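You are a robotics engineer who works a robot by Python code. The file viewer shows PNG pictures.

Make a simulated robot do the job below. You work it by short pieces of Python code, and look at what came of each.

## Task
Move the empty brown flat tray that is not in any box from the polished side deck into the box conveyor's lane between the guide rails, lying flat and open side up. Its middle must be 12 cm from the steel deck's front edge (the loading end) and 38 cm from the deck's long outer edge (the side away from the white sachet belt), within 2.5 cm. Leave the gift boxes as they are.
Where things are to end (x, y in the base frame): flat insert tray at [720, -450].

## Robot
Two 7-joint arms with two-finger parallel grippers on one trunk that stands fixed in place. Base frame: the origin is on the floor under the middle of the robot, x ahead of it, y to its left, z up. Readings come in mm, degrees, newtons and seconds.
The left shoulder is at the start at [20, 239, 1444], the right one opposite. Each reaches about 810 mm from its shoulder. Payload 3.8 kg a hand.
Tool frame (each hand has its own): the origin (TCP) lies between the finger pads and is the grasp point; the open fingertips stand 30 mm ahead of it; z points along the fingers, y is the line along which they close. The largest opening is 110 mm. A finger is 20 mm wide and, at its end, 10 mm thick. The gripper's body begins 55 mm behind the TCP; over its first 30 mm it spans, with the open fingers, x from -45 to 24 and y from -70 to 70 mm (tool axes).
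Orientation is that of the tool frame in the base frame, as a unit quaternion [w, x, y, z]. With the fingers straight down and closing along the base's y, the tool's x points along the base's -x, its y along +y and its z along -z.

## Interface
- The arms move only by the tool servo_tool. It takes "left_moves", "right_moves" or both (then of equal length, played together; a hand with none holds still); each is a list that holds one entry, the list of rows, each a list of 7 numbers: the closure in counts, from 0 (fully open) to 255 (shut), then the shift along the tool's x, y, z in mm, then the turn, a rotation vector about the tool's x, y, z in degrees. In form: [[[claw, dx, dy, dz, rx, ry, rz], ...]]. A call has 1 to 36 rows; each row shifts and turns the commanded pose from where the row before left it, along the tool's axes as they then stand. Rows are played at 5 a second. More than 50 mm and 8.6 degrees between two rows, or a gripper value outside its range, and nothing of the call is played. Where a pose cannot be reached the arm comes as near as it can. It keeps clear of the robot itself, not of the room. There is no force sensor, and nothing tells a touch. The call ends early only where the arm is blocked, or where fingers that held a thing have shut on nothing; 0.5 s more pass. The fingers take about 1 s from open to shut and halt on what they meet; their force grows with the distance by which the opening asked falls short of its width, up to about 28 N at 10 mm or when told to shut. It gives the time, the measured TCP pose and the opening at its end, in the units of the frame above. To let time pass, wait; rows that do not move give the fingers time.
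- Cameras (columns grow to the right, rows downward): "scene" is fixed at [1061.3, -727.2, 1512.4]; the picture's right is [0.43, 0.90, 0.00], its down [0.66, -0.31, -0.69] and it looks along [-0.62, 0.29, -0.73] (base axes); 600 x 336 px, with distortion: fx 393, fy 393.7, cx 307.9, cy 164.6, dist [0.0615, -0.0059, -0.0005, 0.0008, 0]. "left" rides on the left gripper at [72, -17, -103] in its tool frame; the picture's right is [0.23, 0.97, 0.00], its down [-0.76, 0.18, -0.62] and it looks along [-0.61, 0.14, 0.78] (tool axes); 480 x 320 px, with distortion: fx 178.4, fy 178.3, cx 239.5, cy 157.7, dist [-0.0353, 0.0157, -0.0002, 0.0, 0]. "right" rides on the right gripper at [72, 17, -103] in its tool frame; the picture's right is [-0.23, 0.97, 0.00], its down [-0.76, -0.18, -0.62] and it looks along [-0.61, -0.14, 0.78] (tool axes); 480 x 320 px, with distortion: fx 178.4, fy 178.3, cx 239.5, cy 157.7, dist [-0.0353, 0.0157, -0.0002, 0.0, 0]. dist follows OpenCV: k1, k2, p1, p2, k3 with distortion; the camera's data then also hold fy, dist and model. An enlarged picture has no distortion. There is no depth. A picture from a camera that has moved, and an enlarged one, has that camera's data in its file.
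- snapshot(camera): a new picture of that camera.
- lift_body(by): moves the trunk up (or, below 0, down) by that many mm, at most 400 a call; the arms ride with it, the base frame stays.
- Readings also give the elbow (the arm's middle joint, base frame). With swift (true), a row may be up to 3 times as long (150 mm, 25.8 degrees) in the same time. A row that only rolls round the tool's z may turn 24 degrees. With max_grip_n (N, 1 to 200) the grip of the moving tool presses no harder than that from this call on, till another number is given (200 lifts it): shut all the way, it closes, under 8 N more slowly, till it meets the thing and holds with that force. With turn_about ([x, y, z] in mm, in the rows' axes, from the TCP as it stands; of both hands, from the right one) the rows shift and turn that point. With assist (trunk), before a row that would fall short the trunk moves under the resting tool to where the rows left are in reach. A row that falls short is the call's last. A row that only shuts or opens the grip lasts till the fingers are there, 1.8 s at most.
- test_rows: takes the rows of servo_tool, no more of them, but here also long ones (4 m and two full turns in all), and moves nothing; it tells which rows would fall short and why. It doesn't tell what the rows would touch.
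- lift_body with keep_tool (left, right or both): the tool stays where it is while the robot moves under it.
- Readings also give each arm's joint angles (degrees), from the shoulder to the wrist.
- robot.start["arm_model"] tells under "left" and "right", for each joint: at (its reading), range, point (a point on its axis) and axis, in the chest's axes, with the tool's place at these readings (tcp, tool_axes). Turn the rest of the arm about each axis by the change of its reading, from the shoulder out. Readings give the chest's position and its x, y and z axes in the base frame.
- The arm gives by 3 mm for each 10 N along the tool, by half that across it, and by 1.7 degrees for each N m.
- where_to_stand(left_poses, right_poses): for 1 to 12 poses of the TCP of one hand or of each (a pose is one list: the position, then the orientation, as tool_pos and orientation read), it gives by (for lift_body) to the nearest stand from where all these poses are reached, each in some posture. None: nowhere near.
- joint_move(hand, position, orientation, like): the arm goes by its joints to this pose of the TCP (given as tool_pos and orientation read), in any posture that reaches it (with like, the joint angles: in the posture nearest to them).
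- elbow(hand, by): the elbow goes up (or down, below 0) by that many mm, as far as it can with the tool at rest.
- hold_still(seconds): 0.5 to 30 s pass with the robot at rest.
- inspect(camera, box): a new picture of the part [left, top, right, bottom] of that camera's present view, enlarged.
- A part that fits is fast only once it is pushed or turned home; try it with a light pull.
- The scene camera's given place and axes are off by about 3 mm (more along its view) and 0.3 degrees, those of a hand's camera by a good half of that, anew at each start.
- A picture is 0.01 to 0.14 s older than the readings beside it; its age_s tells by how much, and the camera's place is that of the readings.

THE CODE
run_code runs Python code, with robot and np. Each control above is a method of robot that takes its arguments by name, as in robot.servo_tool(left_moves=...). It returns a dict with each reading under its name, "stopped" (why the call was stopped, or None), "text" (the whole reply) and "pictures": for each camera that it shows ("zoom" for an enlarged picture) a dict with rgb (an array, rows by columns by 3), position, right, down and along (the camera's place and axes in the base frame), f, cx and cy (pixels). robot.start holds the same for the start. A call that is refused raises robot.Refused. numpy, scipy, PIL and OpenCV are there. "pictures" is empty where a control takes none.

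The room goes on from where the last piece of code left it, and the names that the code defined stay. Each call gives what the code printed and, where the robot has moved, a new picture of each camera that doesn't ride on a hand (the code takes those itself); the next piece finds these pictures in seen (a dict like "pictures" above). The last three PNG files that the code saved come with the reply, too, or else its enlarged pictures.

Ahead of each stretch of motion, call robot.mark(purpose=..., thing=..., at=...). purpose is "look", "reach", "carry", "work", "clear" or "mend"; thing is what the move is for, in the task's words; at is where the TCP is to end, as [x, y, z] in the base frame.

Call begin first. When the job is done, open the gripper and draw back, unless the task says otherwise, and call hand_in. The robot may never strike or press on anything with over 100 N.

Request:
begin()

```text
The code runs in /workdir/runs/start0.
t: 0.0
left_tool_pos: [356.3, -1.6, 1007.8]
left_orientation: [0.0, 0.0, 1.0, 0.0]
left_gripper_width: 110.2
left_joint angles: [28.4, 5.3, -56.8, 89.7, 26.8, -100.9, 58.0]
left_elbow: [189.3, 243.8, 1168.0]
right_tool_pos: [265.1, -328.7, 1039.9]
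right_orientation: [0.0, 0.0, 1.0, 0.001]
right_gripper_width: 109.9
right_joint angles: [-12.8, 17.0, 7.9, 125.4, 19.9, -113.2, 3.8]
right_elbow: [-19.8, -336.8, 1137.8]
trunk travel left (down, up): [-541.0, 29.0]
chest position: [-0.6, -0.4, 1444.6]
chest axes: [[1.0, 0.0, 0.0], [0.0, 1.0, 0.0], [0.0, 0.0, 1.0]]
at 0 s; pictures: scene
```

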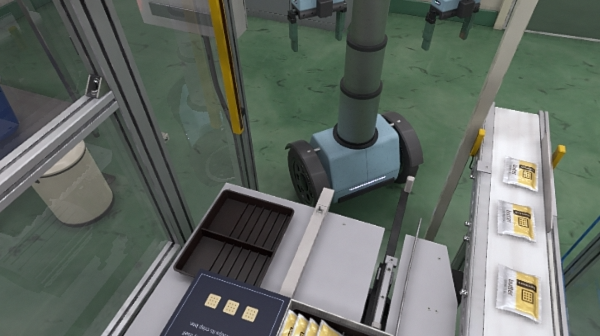

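```python
from PIL import Image
print(robot.start.keys())
print(robot.start['arm_model'])
def save(p,name,s=1):
    im=Image.fromarray(np.asarray(p['rgb']).astype(np.uint8))
    if s!=1: im=im.resize((int(im.width*s),int(im.height*s)),Image.LANCZOS)
    im.save(name)
S=robot.snapshot(camera='scene')['pictures']['scene']
print({k:v for k,v in S.items() if k!='rgb'})
save(S,'s.png',2.5)
R=robot.snapshot(camera='right')['pictures']['right']
L=robot.snapshot(camera='left')['pictures']['left']
print({k:v for k,v in R.items() if k!='rgb'})
save(R,'r.png',2.5);save(L,'l.png',2.5)
```

```text
dict_keys(['stopped', 'text', 't', 'left_tool_pos', 'left_orientation', 'left_gripper_width', 'left_joint angles', 'left_elbow', 'right_tool_pos', 'right_orientation', 'right_gripper_width', 'right_joint angles', 'right_elbow', 'trunk travel left (down, up)', 'chest position', 'chest axes', 'pictures', 'arm_model'])
{'left': {'at': [28.4, 5.25, -56.82, 89.7, 26.76, -100.87, 58.01], 'range': [[-66.0, 170.0], [-23.0, 147.0], [-147.0, 147.0], [2.0, 144.0], [-164.0, 164.0], [-115.0, 115.0], [-172.0, 172.0]], 'point': [[20.0, 169.8, 0.0], [20.0, 238.8, 0.0], [65.8, 247.7, -84.7], [188.0, 243.7, -276.7], [251.5, 167.2, -284.7], [356.8, -1.4, -246.6], [356.8, -1.3, -301.6]], 'axis': [[0.0, -1.0, 0.0], [0.8796, 0.0, 0.4757], [-0.4737, -0.0916, 0.8759], [-0.7123, -0.545, -0.4422], [-0.5204, 0.8329, -0.1884], [-0.8481, -0.5298, 0.0001], [0.0001, -0.0001, 1.0]], 'slides': [False, False, False, False, False, False, False], 'tcp': [356.8, -1.3, -436.6], 'tool_axes': [[-1.0, -0.0001, 0.0001], [-0.0001, 1.0, 0.0001], [-0.0001, 0.0001, -1.0]]}, 'right': {'at': [-12.77, 16.98, 7.93, 125.38, 19.88, -113.19, 3.84], 'range': [[-66.0, 170.0], [-23.0, 147.0], [-147.0, 147.0], [2.0, 144.0], [-164.0, 164.0], [-115.0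, 115.0], [-172.0, 172.0]], 'point': [[20.0, -169.8, 0.0], [20.0, -238.8, 0.0], [-0.4, -267.0, -90.2], [-19.3, -336.8, -306.0], [79.6, -340.3, -294.1], [265.2, -327.8, -214.5], [265.2, -327.8, -269.5]], 'axis': [[0.0, -1.0, 0.0], [-0.9753, 0.0, 0.2211], [-0.2114, -0.292, -0.9328], [-0.0706, -0.9473, 0.3125], [0.9172, 0.0615, 0.3936], [0.0669, -0.9978, -0.0001], [-0.0002, 0.0001, -1.0]], 'slides': [False, False, False, False, False, False, False], 'tcp': [265.2, -327.8, -404.5], 'tool_axes': [[-1.0, 0.0001, 0.0002], [0.0001, 1.0, 0.0001], [-0.0002, 0.0001, -1.0]]}}
{'position': array([1061.3, -727.2, 1512.4]), 'right': array([0.4261, 0.9047, 0.    ]), 'down': array([ 0.6563, -0.3091, -0.6883]), 'along': array([-0.6227,  0.2933, -0.7254]), 'f': 393.0, 'cx': 307.9, 'cy': 164.6, 'fy': 393.7, 'dist': array([ 0.0615, -0.0059, -0.0005,  0.0008,  0.    ]), 'model': 'radial', 'age_s': 0.109}
{'position': array([ 194.6, -311. , 1142.1]), 'right': array([0.2271, 0.9739, 0.0027]), 'down': array([ 0.7614, -0.1793,  0.623 ]), 'along': array([ 0.6072, -0.1394, -0.7822]), 'f': 178.4, 'cx': 239.5, 'cy': 157.7, 'fy': 178.3, 'dist': array([-0.0353,  0.0157, -0.0002,  0.    ,  0.    ]), 'model': 'radial', 'age_s': 0.099}
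at 0 s; pictures: s.png, r.png, l.png
```

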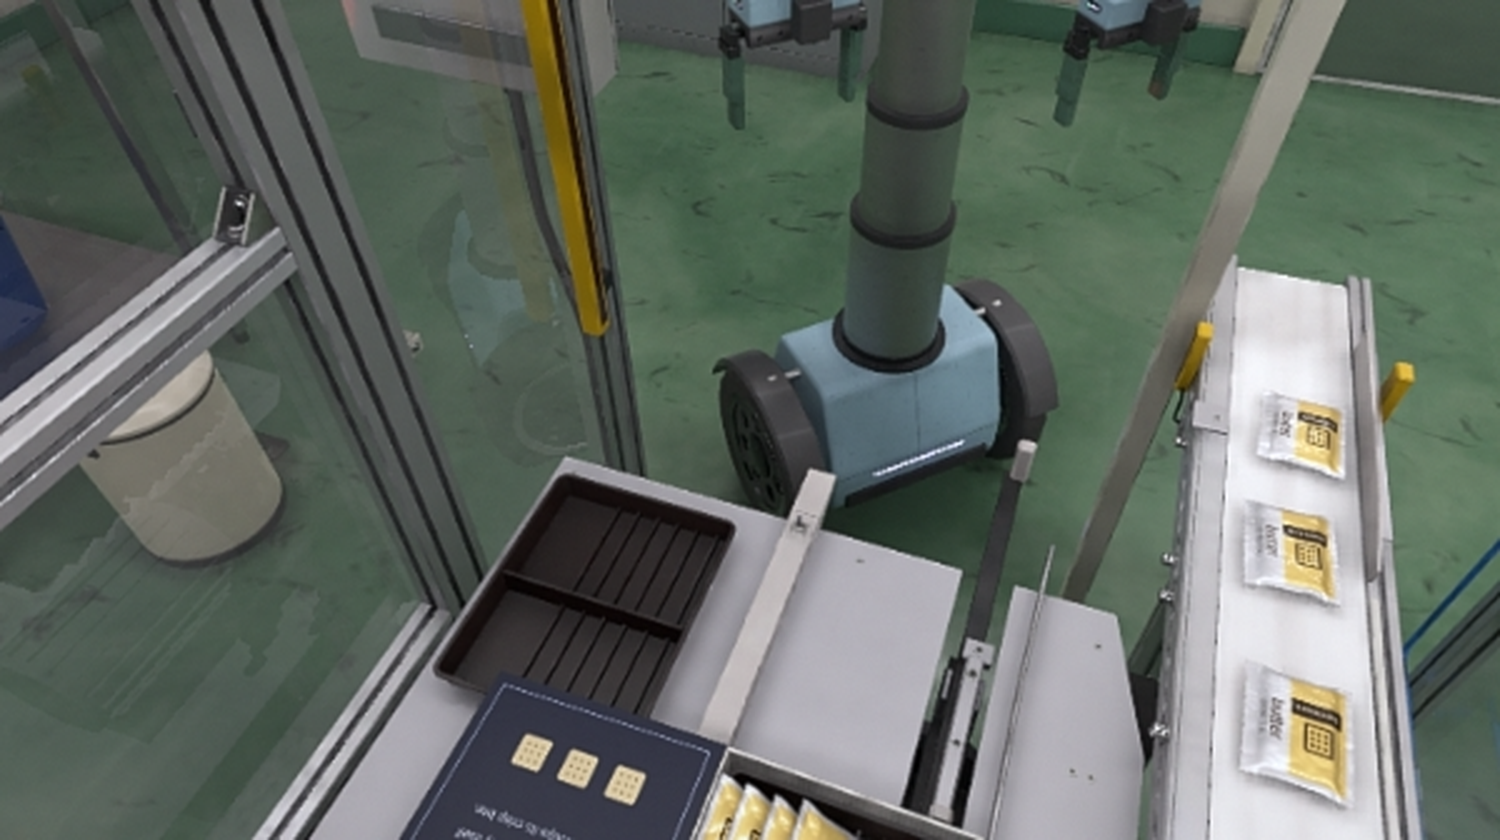

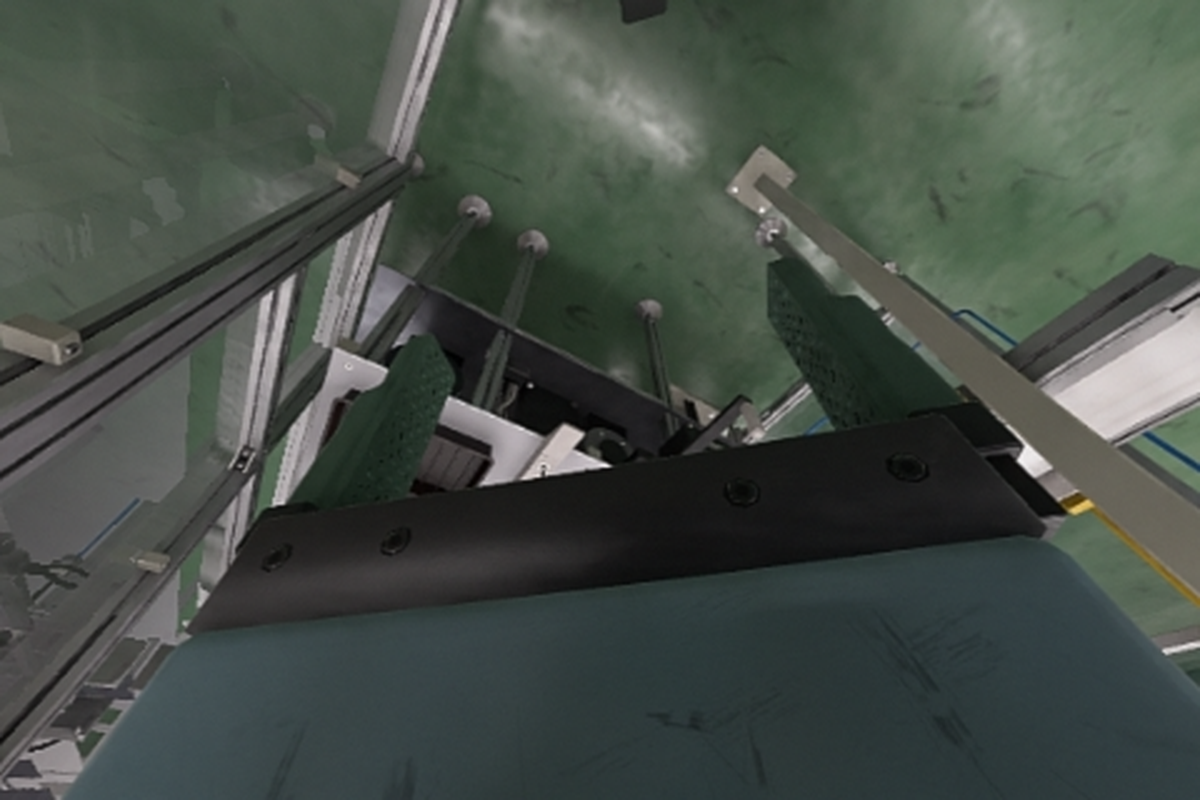

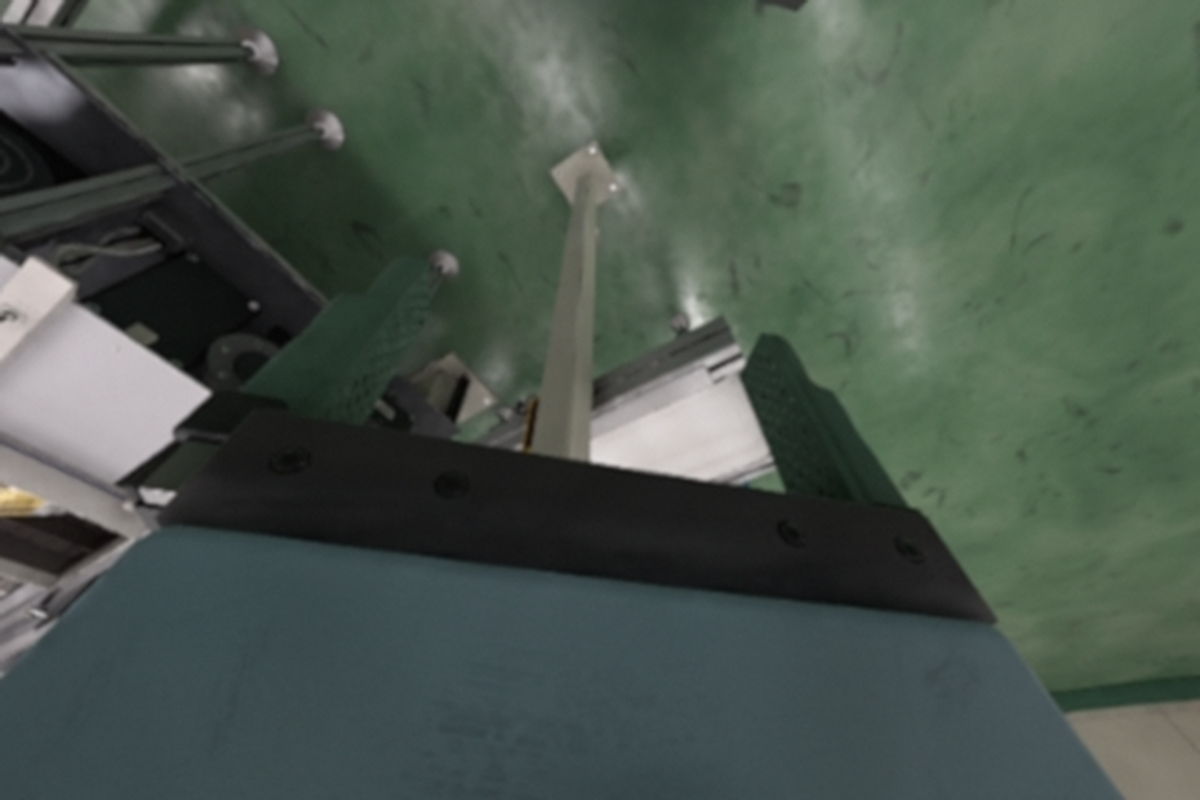

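```python
Z1=robot.inspect(camera='scene',box=[160,170,340,310])['pictures']['zoom']
print({k:v for k,v in Z1.items() if k!='rgb'},Z1['rgb'].shape)
Z2=robot.inspect(camera='scene',box=[270,165,480,336])['pictures']['zoom']
Z3=robot.inspect(camera='right',box=[100,120,270,220])['pictures']['zoom']
print({k:v for k,v in Z3.items() if k!='rgb'},Z3['rgb'].shape)
save(Z1,'z1.png');save(Z2,'z2.png');save(Z3,'z3.png')
```

```text
{'position': array([1061.3, -727.2, 1512.4]), 'right': array([0.4261, 0.9047, 0.    ]), 'down': array([ 0.6563, -0.3091, -0.6883]), 'along': array([-0.6227,  0.2933, -0.7254]), 'f': 941.0, 'cx': 437.2, 'cy': -12.9, 'age_s': 0.109} (332, 600, 3)
{'position': array([ 194.6, -311. , 1142.1]), 'right': array([0.2271, 0.9739, 0.0027]), 'down': array([ 0.7614, -0.1793,  0.623 ]), 'along': array([ 0.6072, -0.1394, -0.7822]), 'f': 495.7, 'cx': 394.6, 'cy': 124.9, 'age_s': 0.099} (320, 480, 3)
at 0 s; pictures: z1.png, z2.png, z3.png
```

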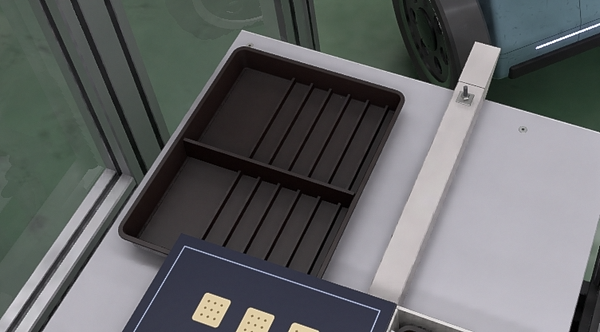

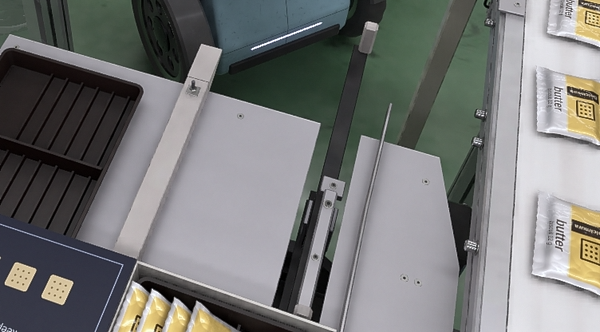

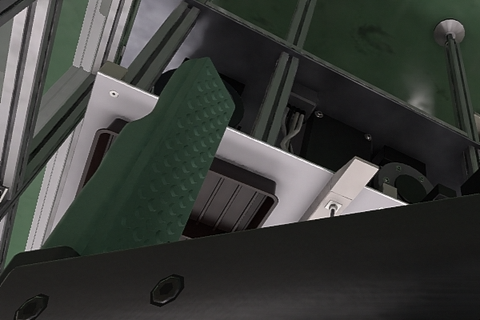

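```python
import cv2
def ray(P,u,v):
    fx=P['f'];fy=P.get('fy',fx)
    if 'dist' in P and P['dist'] is not None:
        K=np.array([[fx,0,P['cx']],[0,fy,P['cy']],[0,0,1.]])
        x,y=cv2.undistortPoints(np.array([[[u,v]]],float),K,np.array(P['dist'],float))[0,0]
    else:
        x=(u-P['cx'])/fx;y=(v-P['cy'])/fy
    d=P['along']+x*P['right']+y*P['down']
    return np.array(P['position'],float),d/np.linalg.norm(d)
def onz(P,u,v,z):
    o,d=ray(P,u,v);return o+d*(z-o[2])/d[2]
def tri(*obs):
    A=np.zeros((3,3));b=np.zeros(3);rs=[]
    for P,u,v in obs:
        o,d=ray(P,u,v);M=np.eye(3)-np.outer(d,d);A+=M;b+=M@o;rs.append((o,M))
    p=np.linalg.solve(A,b)
    return p.round(1),[round(float(np.linalg.norm(M@(p-o))),1) for o,M in rs]
def proj(P,p):
    q=np.array(p,float)-P['position'];x=q@P['right']/(q@P['along']);y=q@P['down']/(q@P['along'])
    if 'dist' in P and P['dist'] is not None:
        k1,k2,p1,p2,k3=P['dist'];r2=x*x+y*y;f=1+k1*r2+k2*r2*r2+k3*r2**3
        x,y=x*f+2*p1*x*y+p2*(r2+2*x*x),y*f+p1*(r2+2*y*y)+2*p2*x*y
    return np.array([P['cx']+P['f']*x,P['cy']+P.get('fy',P['f'])*y])
np.set_printoptions(suppress=True,precision=1)
print('corner',tri((Z1,242,30),(Z3,97,72)))
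print('rail end L',tri((Z1,475,42),(Z3,355,157)))
print('rail end R',tri((Z1,501,48),(Z3,379,168)))
print('rail screw',tri((Z1,465,97),(Z3,333,207)))
print('tray corner',tri((Z1,404,94),(Z3,277,198)))
Z4=robot.inspect(camera='left',box=[0,80,150,250])['pictures']['zoom']
Z5=robot.inspect(camera='scene',box=[205,175,305,235])['pictures']['zoom']
Z6=robot.inspect(camera='right',box=[155,155,235,205])['pictures']['zoom']
save(Z4,'z1.png',2);save(Z5,'z2.png',2);save(Z6,'z3.png',2)
```

```text
corner (array([ 374.5, -635.4,  750. ]), [0.6, 0.6])
rail end L (array([ 512.8, -425.5,  772. ]), [0.4, 0.4])
rail end R (array([ 532. , -405.5,  773.1]), [0.4, 0.4])
rail screw (array([ 574.1, -467.5,  776.3]), [0.3, 0.3])
tray corner (array([ 546.1, -520.4,  777.3]), [0.2, 0.2])
at 0 s; pictures: z1.png, z2.png, z3.png
```

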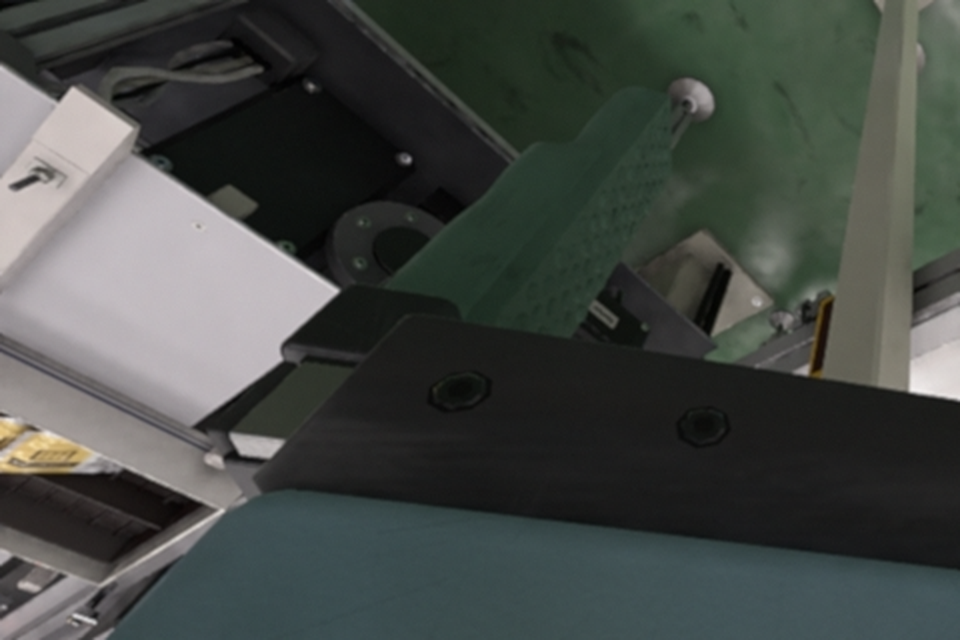

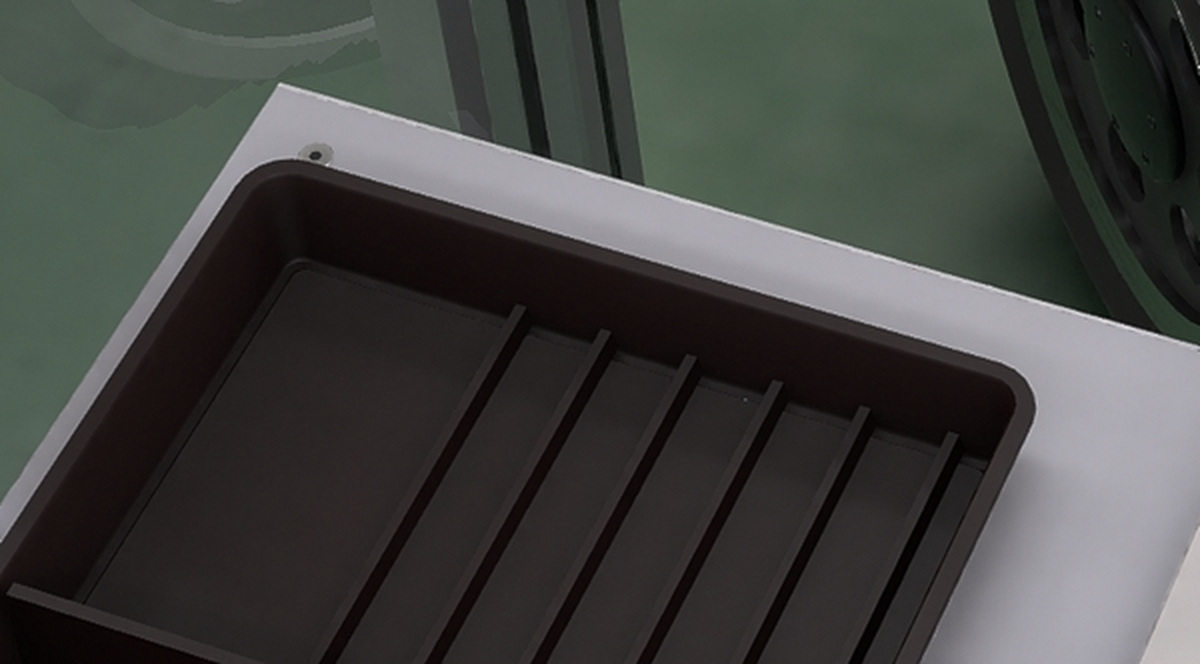

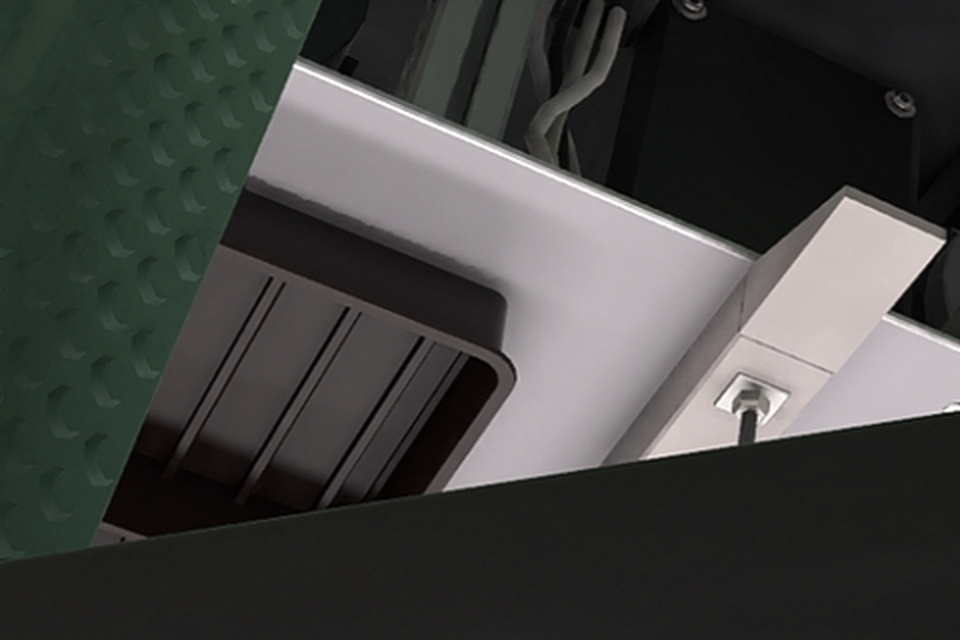

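```python
C0=onz(Z1,242,30,750);C1=onz(Z2,320,123,750);C2=onz(Z2,439,157,750)
print(C0,C1,C2)
e=(C2-C0);e/=np.linalg.norm(e);print(e,np.degrees(np.arctan2(e[1],e[0])))
ev=e.copy(); eu=np.array([e[1],-e[0],0.])  # eu: into deck, ev: away from outer edge
def D(p): q=np.array(p)-C0; return np.array([q@eu,q@ev,p[2]])
def B(u,v,z): p=C0+u*eu+v*ev; p[2]=z; return p
print('target',B(120,380,750), D([720,-450,750]))
# mosaic of zooms
tiles=[]
for x0 in (100,220,340,460):
    for y0 in (110,180,250):
        tiles.append(robot.inspect(camera='scene',box=[x0,y0,min(x0+150,600),min(y0+86,336)])['pictures']['zoom'])
def topview(Ps,z,ur=(-150,450),vr=(-100,650),s=1.6,grid=True):
    us=np.arange(ur[0],ur[1],1/s);vs=np.arange(vr[0],vr[1],1/s)
    V,U=np.meshgrid(vs,us)
    W=C0[None,None]+U[...,None]*eu+V[...,None]*ev;W[...,2]=z
    out=np.zeros(U.shape+(3,),np.uint8)
    for P in Ps:
        q=W-P['position'];dz=q@P['along'];x=q@P['right']/dz;y=q@P['down']/dz
        if 'dist' in P:
            k1,k2,p1,p2,k3=P['dist'];r2=x*x+y*y;f=1+k1*r2+k2*r2*r2
            x,y=x*f+2*p1*x*y+p2*(r2+2*x*x),y*f+p1*(r2+2*y*y)+2*p2*x*y
        mx=(P['cx']+P['f']*x).astype(np.float32);my=(P['cy']+P.get('fy',P['f'])*y).astype(np.float32)
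        h,w=P['rgb'].shape[:2];ok=(mx>=0)&(mx<=w-1)&(my>=0)&(my<=h-1)&(dz>0)
        im=cv2.remap(np.asarray(P['rgb'],np.uint8),mx,my,cv2.INTER_CUBIC);out[ok]=im[ok]
    out=(255*(out/255.)**0.7).astype(np.uint8)
    if grid:
        o=out.copy()
        for u in range(ur[0],ur[1],50):
            cv2.line(o,(0,int((u-ur[0])*s)),(o.shape[1],int((u-ur[0])*s)),(0,255,255),1);cv2.putText(out,str(u),(2,int((u-ur[0])*s)-2),0,0.4,(255,255,0))
        for v in range(vr[0],vr[1],50):
            cv2.line(o,(int((v-vr[0])*s),0),(int((v-vr[0])*s),o.shape[0]),(0,255,255),1);cv2.putText(out,str(v),(int((v-vr[0])*s)+2,12),0,0.4,(255,255,0))
        out=cv2.addWeighted(out,0.75,o,0.25,0)
    return out
Image.fromarray(topview([S]+tiles,750)).save('t1.png')
Image.fromarray(topview([S]+tiles,778)).save('t2.png')
```

```text
[ 375.1 -635.   750. ] [ 664.7 -344.7  750. ] [ 761.8 -247.3  750. ]
[0.7 0.7 0. ] 45.06880397191391
target [ 728.4 -450.7  750. ] [113.5 374.6 750. ]
at 0 s; pictures: t1.png, t2.png
```

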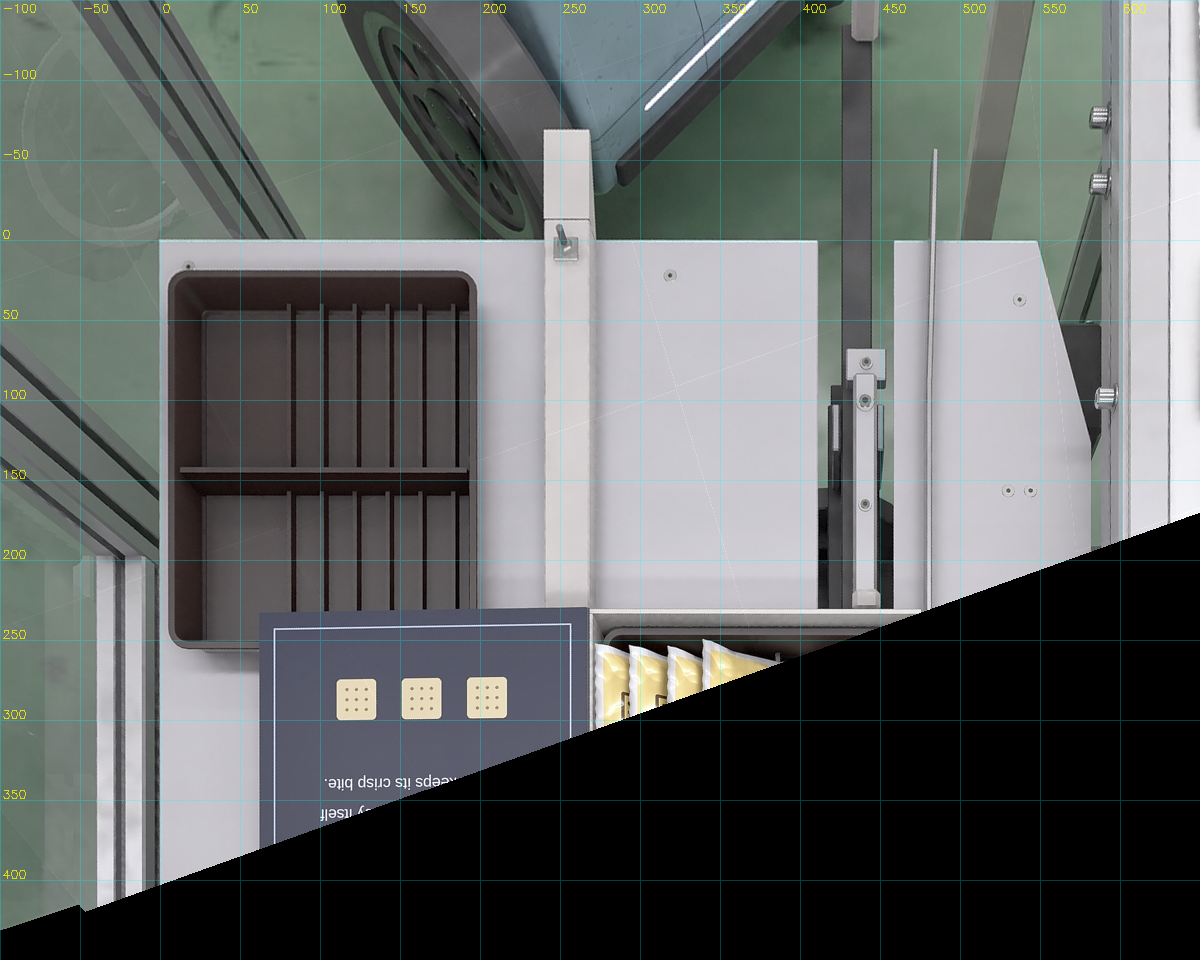

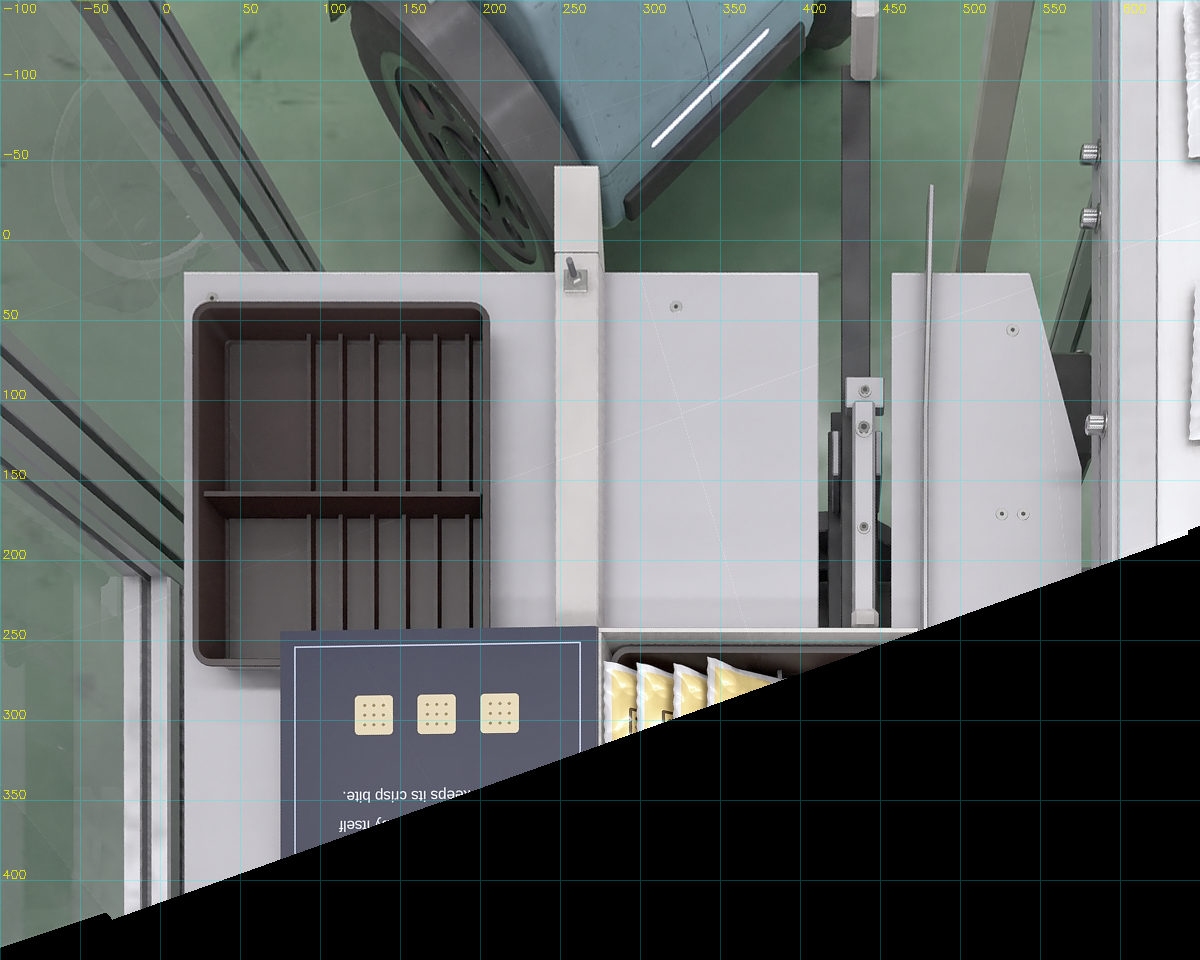

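```python
print('post foot',D(onz(R,410/2.5,165/2.5,0)),onz(R,410/2.5,165/2.5,0))
print('pole foot',D(onz(R,762/2.5,182/2.5,0)),onz(R,762/2.5,182/2.5,0),onz(L,585/2.5,180/2.5,0))
print('shoulder',D([20,-239,1444]),'tcp',D([265,-329,1040]))
Z7=robot.inspect(camera='scene',box=[100,0,300,190])['pictures']['zoom']
Z8=robot.inspect(camera='right',box=[0,40,190,260])['pictures']['zoom']
Z9=robot.inspect(camera='scene',box=[340,250,440,336])['pictures']['zoom']
save(Z7,'z1.png',2);save(Z8,'z2.png',2.5);save(Z9,'z3.png',2)
```

```text
post foot [  63.6 -153.8    0. ] [ 311.5 -788.8    0. ]
pole foot [-342.9  574.1    0. ] [537.8  13.6   0. ] [534.    9.8   0. ]
shoulder [-531.    29.6 1444. ] tcp [-294.   138.9 1040. ]
at 0 s; pictures: z1.png, z2.png, z3.png
```

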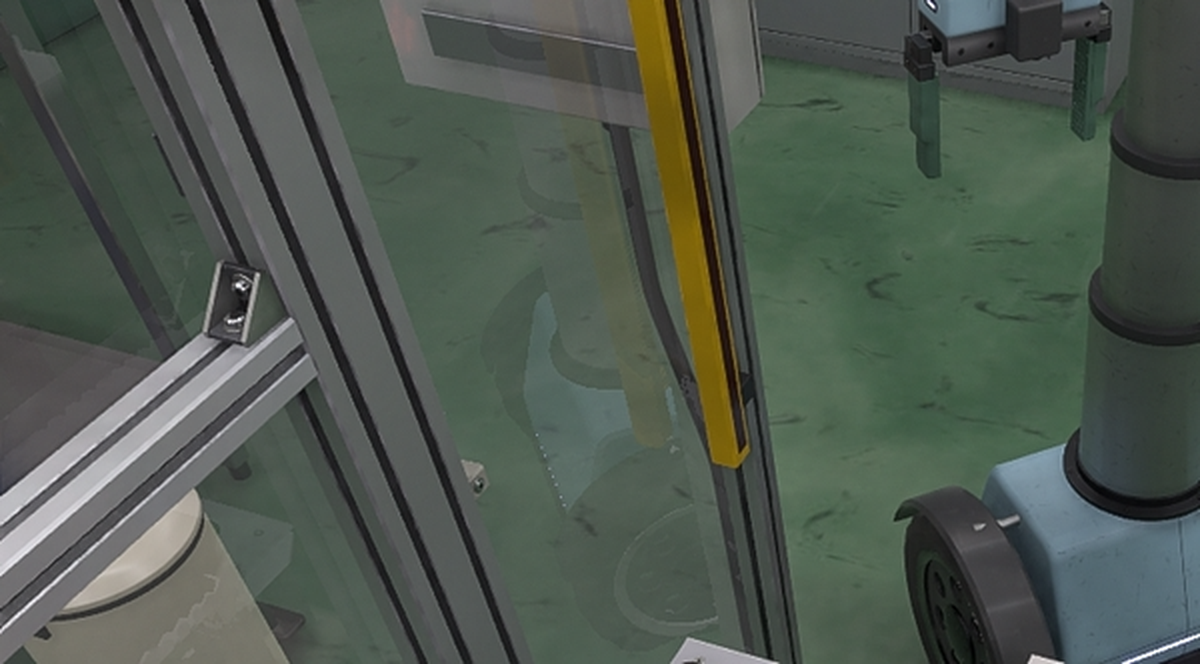

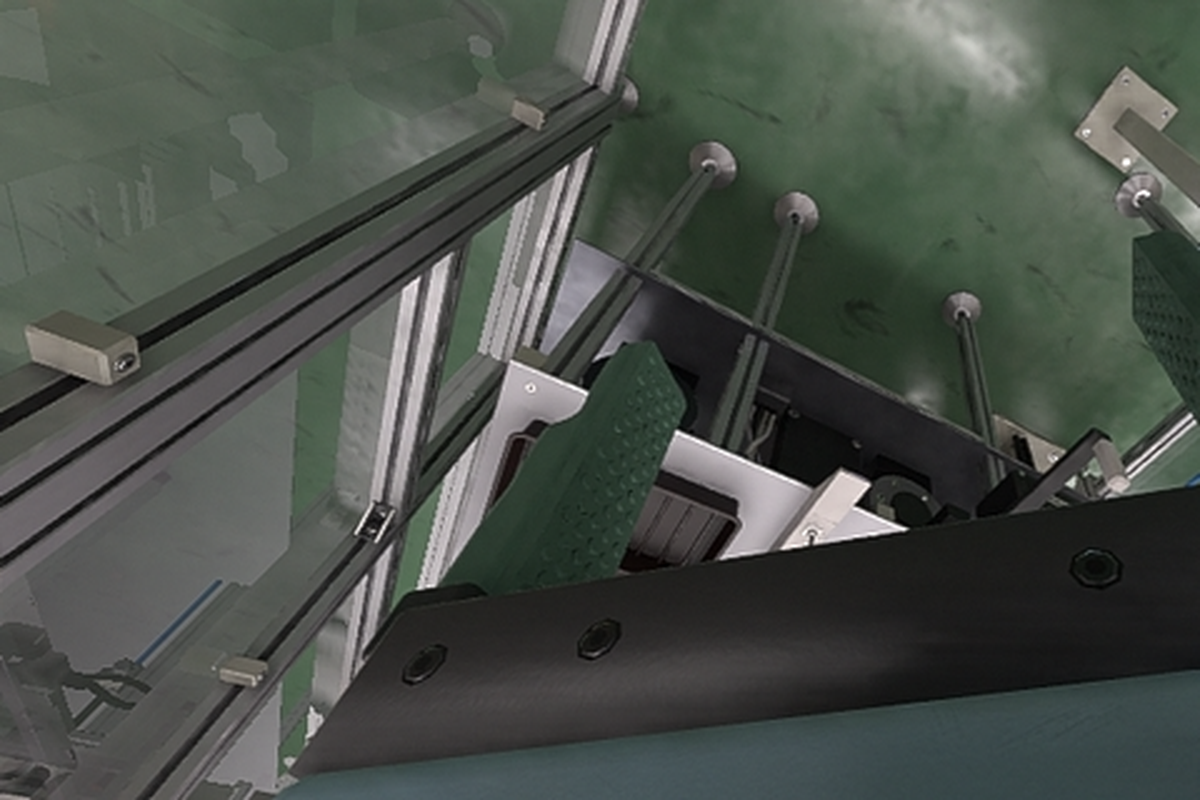

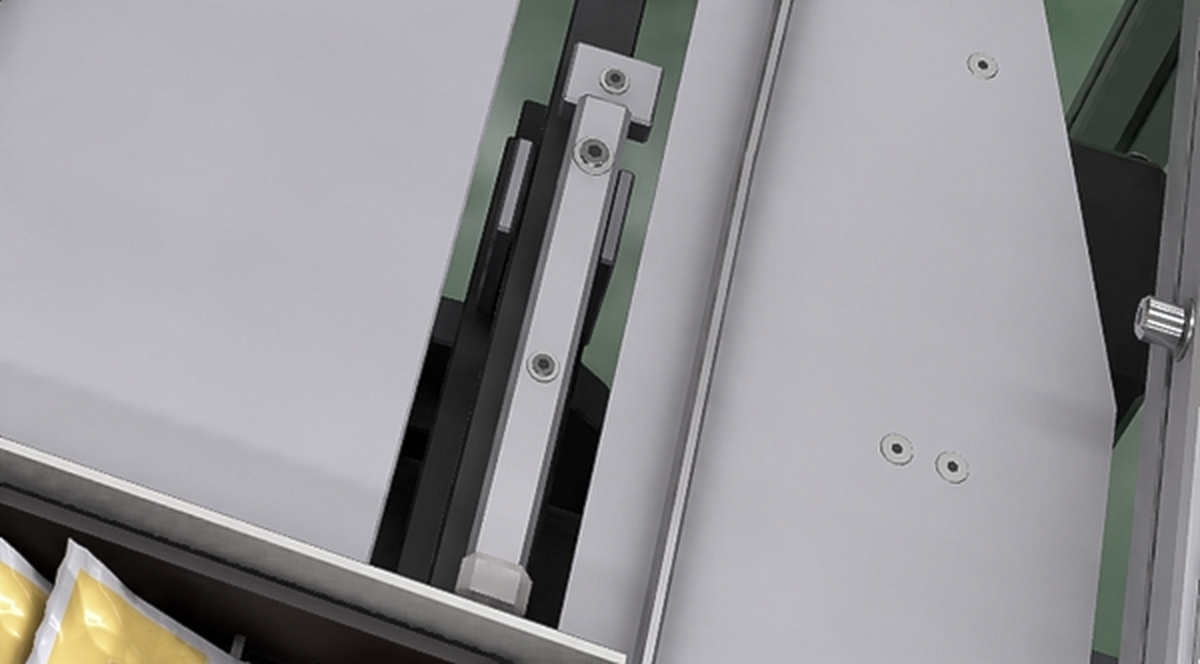

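```python
p,e=tri((Z7,238/2,305/2),(Z8,375/2.5,522/2.5));print('bracket',D(p),p,e)
for c in [(255,672),(125,362),(538,120)]:
    p,e=tri((Z7,478/2,483/2),(Z8,c[0]/2.5,c[1]/2.5));print('clip',D(p),p,e)
for nm,(u,v) in dict(yellowpost=(790,600),yellowend=(735,462),bigpostR=(500,590),bigpostL=(400,640),hmi=(762,95)).items():
    print(nm,[D(onz(Z7,u/2,v/2,z)) for z in (0,300,600,900,1100)])
for nm,(u,v) in dict(nearpost=(20,560),nearpost2=(20,400),farpost=(200,770)).items():
    print(nm,[D(onz(Z8,u/2.5,v/2.5,z)) for z in (0,300,600,900,1100)])
p,e=tri((Z9,495/2,580/2),(Z4,214/2,461/2));print('lug',D(p),e)
p,e=tri((Z9,625/2,657/2),(Z4,236/2,506/2));print('box corner',D(p),e)
p,e=tri((Z2,240.5,116),(Z4,198/2,227/2));print('screw',D(p),e)
p,e=tri((Z2,371,25),(Z8,1118/2.5,487/2.5));print('lug2',D(p),e)
Z10=robot.inspect(camera='left',box=[0,165,80,250])['pictures']['zoom'];save(Z10,'z1.png',2.5)
```

```text
bracket [ 58.2 -93.7 973.5] [ 350.1 -742.4  973.5] [124.1, 124.1]
clip [ 96.2 -34.2 963.3] [ 419.  -727.1  963.3] [14.5, 14.5]
clip [   4.1 -140.6  862.2] [ 278.7 -737.4  862.2] [0.2, 0.2]
clip [-108.5 -130.   727.5] [ 206.4 -650.4  727.5] [105.2, 105.2]
yellowpost [array([-658.3, -304.7,    0. ]), array([-418.4, -161.1,  300. ]), array([-178.6,  -17.4,  600. ]), array([ 61.3, 126.2, 900. ]), array([ 221.2,  221.9, 1100. ])]
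yellowend [array([-904.9, -517.7,    0. ]), array([-616.1, -331.8,  300. ]), array([-327.3, -146. ,  600. ]), array([-38.5,  39.9, 900. ]), array([ 154. ,  163.8, 1100. ])]
bigpostR [array([-531.4, -718.7,    0. ]), array([-316.7, -493. ,  300. ]), array([-102. , -267.2,  600. ]), array([112.7, -41.5, 900. ]), array([ 255.8,  109. , 1100. ])]
bigpostL [array([-398.5, -799.2,    0. ]), array([-210.1, -557.5,  300. ]), array([ -21.8, -315.8,  600. ]), array([166.5, -74. , 900. ]), array([ 292.1,   87.1, 1100. ])]
hmi [array([-2027.3, -1010.8,     0. ]), array([-1515.9,  -727.1,   300. ]), array([-1004.5,  -443.4,   600. ]), array([-493. , -159.7,  900. ]), array([-152.1,   29.4, 1100. ])]
nearpost [array([ 2062.5, -1202.1,     0. ]), array([1427. , -859.6,  300. ]), array([ 791.6, -517. ,  600. ]), array([ 156.2, -174.5,  900. ]), array([-267.4,   53.8, 1100. ])]
nearpost2 [array([ 1360.2, -1095.8,     0. ]), array([ 909.2, -781.2,  300. ]), array([ 458.3, -466.6,  600. ]), array([   7.3, -152. ,  900. ]), array([-293.3,   57.8, 1100. ])]
farpost [array([3354.5, -844.9,    0. ]), array([2379.7, -596.2,  300. ]), array([1404.9, -347.5,  600. ]), array([430.1, -98.8, 900. ]), array([-219.8,   67. , 1100. ])]
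lug [233.1 442.2 772.4] [1.3, 1.3]
box corner [247.2 476.2 789.2] [3.7, 3.7]
screw [ 22.5 320.4 750.3] [1.4, 1.4]
lug2 [-152.2  441.1  775.5] [1.4, 1.4]
at 0 s; pictures: z1.png
```

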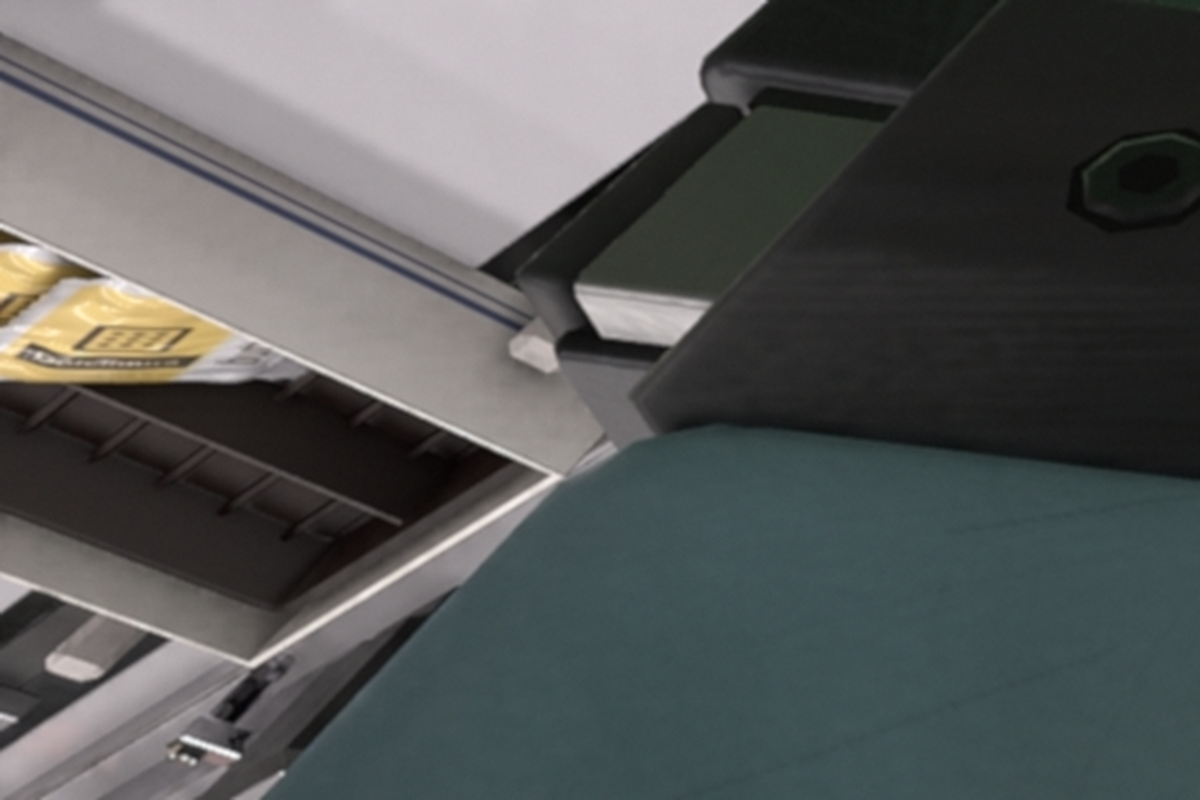

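```python
for (u,v) in [(400,150),(445,0),(370,140),(402,0)]:
    print([D(onz(R,u/2.5,v/2.5,z)) for z in (50,100,150)])
from scipy.spatial.transform import Rotation as Rot
def quat(M):
    q=Rot.from_matrix(M).as_quat();return [q[3],q[0],q[1],q[2]]
def mat(q): return Rot.from_quat([q[1],q[2],q[3],q[0]]).as_matrix()
up=np.array([0,0,1.])
def ori(tilt=0,side=0,sgn=1):
    # closing along u; tilt>0: fingers point toward +u ; side>0: fingers point toward +v
    z=-up;y=-eu*sgn;x=np.cross(y,z);M=np.c_[x,y,z]
    M=Rot.from_rotvec(np.radians(side)*eu).as_matrix()@M
    M=Rot.from_rotvec(-np.radians(tilt)*ev).as_matrix()@M
    return M
np.set_printoptions(precision=2)
print(ori(10,10)[:,2]@eu,ori(10,10)[:,2]@ev)
def pose(p,M): return [float(a) for a in list(p)+quat(M)]
for nm,(u0,u1,dv) in dict(div=(158,118,0),front=(42,2,0),front2=(42,2,-40)).items():
  for tilt,side in [(0,0),(0,20),(6,0),(6,20)]:
    M=ori(tilt,side)
    r=robot.where_to_stand(right_poses=[pose(B(u0,113+dv,790),M),pose(B(u1,376+dv,790),M),pose(B(u1,376+dv,850),M)])
    print(nm,tilt,side,r['text'][:200])
Z11=robot.inspect(camera='scene',box=[130,0,280,84])['pictures']['zoom'];save(Z11,'z1.png',2)
Z12=robot.inspect(camera='scene',box=[270,0,370,60])['pictures']['zoom'];save(Z12,'z2.png',2)
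```

```text
[array([  27. , -170.8,   50. ]), array([   9.4, -158.3,  100. ]), array([  -8.1, -145.8,  150. ])]
[array([-264.4, -173.2,   50. ]), array([-268.6, -160.6,  100. ]), array([-272.8, -148. ,  150. ])]
[array([  41.7, -232.6,   50. ]), array([  23.4, -217.2,  100. ]), array([   5.2, -201.9,  150. ])]
[array([-222.5, -241.2,   50. ]), array([-228.6, -225.4,  100. ]), array([-234.7, -209.7,  150. ])]
0.17101007166283436 0.17364817766693014
div 0 0 by: None
div 0 20 by: None
div 6 0 by: None
div 6 20 by: None
front 0 0 by: None
front 0 20 by: None
front 6 0 by: None
front 6 20 by: -400.0
front2 0 0 by: None
front2 0 20 by: -400.0
front2 6 0 by: None
front2 6 20 by: -400.0
at 0 s; pictures: scene, z1.png, z2.png
```

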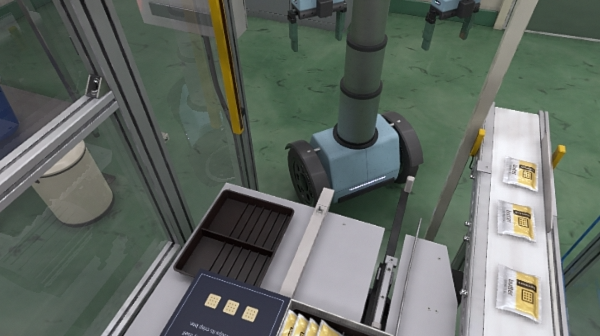

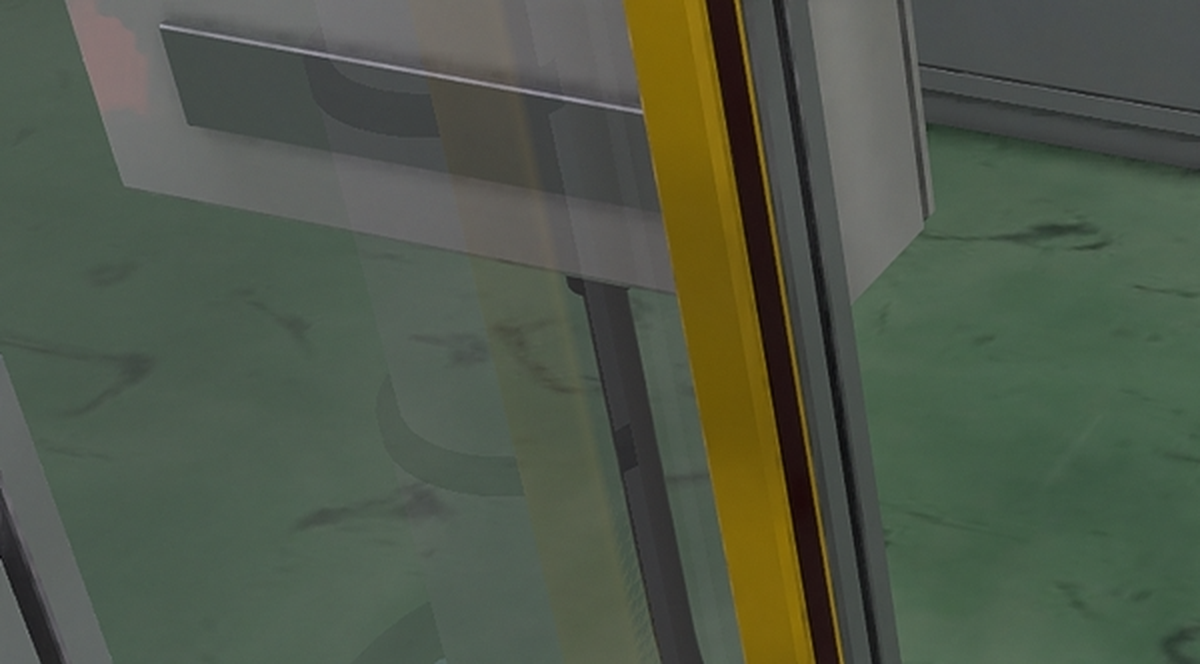

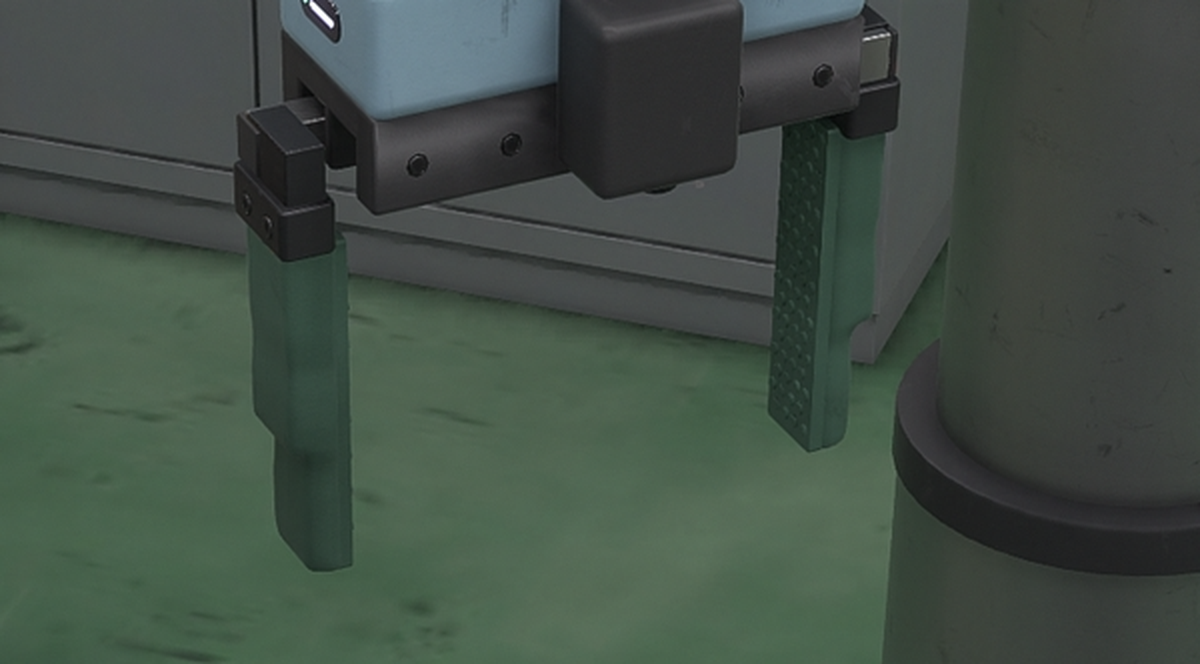

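```python
def uz(*obs):
    A=[];b=[]
    for P,x,y in obs:
        o,d=ray(P,x,y);o=D(o);du,dz=d@eu,d[2]
        A.append([dz,-du]);b.append(dz*o[0]-du*o[2])
    return np.linalg.lstsq(np.array(A),np.array(b),rcond=None)[0]
print('deck edge',uz((Z5,700/2,202/2),(Z6,500/2,147/2)))
print('rim outer',uz((Z5,600/2,248/2),(Z6,350/2,291/2)))
print('rim inner',uz((Z5,600/2,270/2),(Z6,350/2,304/2)))
print('outer bottom',D(onz(Z6,350/2,227/2,750)),'floor junction',D(onz(Z5,400/2,290/2,752)))
for a,b in [((953,433),(424,338)),((865,408),(352,308))]: pass
for x,y in [(521,306),(605,331),(691,356),(777,382),(865,408),(953,433)]: print('rib',D(onz(Z5,x/2,y/2,756)))
print('belt end',[D(onz(S,495,106,z)) for z in (750,850,900)],[onz(S,495,106,z) for z in (750,850,900)])
state=dict(robot.start)
def cur(st=None):
    st=st or state
    return np.array(st['right_tool_pos'],float),mat(st['right_orientation'])
def rows_from(p0,M0,poses):
    rows=[];p,M=p0,M0
    for c,q,N in poses:
        d=M.T@(q-p);r=Rot.from_matrix(M.T@N).as_rotvec(degrees=True)
        rows.append([int(round(c))]+[float(a) for a in d]+[float(a) for a in r]);p,M=q,N
    return rows
def claw(w): return 255*(1-w/110.)
def seg(p0,M0,p1,M1,n,c0,c1,ease=True):
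    rv=Rot.from_matrix(M1@M0.T).as_rotvec();out=[]
    for i in range(1,n+1):
        s=i/n
        if ease: s=0.5-0.5*np.cos(np.pi*s)
        out.append((c0+(c1-c0)*s,p0+(p1-p0)*s,Rot.from_rotvec(rv*s).as_matrix()@M0))
    return out
MG=ori(3,25)
tipG=B(43,100,762);pG=tipG-30*MG[:,2];print(D(pG),pG)
p0,M0=cur()
p1=B(25,80,1055)
rows=rows_from(p0,M0,seg(p0,M0,p1,MG,13,0,claw(40)))
print(robot.test_rows(right_moves=[rows])['text'])
print(robot.where_to_stand(right_poses=[pose(pG,MG),pose(pG-42*eu+263*ev,MG)])['text'])
```

```text
deck edge [ -0.46 749.98]
rim outer [ 37.57 776.33]
rim inner [ 42.57 775.63]
outer bottom [ 44.31 154.51 750.  ] floor junction [ 46.26  54.45 752.  ]
rib [ 43.97  83.31 756.  ]
rib [ 44.03 103.52 756.  ]
rib [ 43.95 123.95 756.  ]
rib [ 44.11 144.28 756.  ]
rib [ 44.12 164.81 756.  ]
rib [ 43.89 185.03 756.  ]
belt end [array([-555.08,  630.84,  750.  ]), array([-410.01,  603.1 ,  850.  ]), array([-337.48,  589.23,  900.  ])] [array([427.63, 203.66, 750.  ]), array([510.74,  81.56, 850.  ]), array([552.3 ,  20.51, 900.  ])]
[ 41.58  87.32 789.15] [ 466.18 -602.53  789.15]
every row is in reach
by: -500.0
at 0 s; pictures: scene
```

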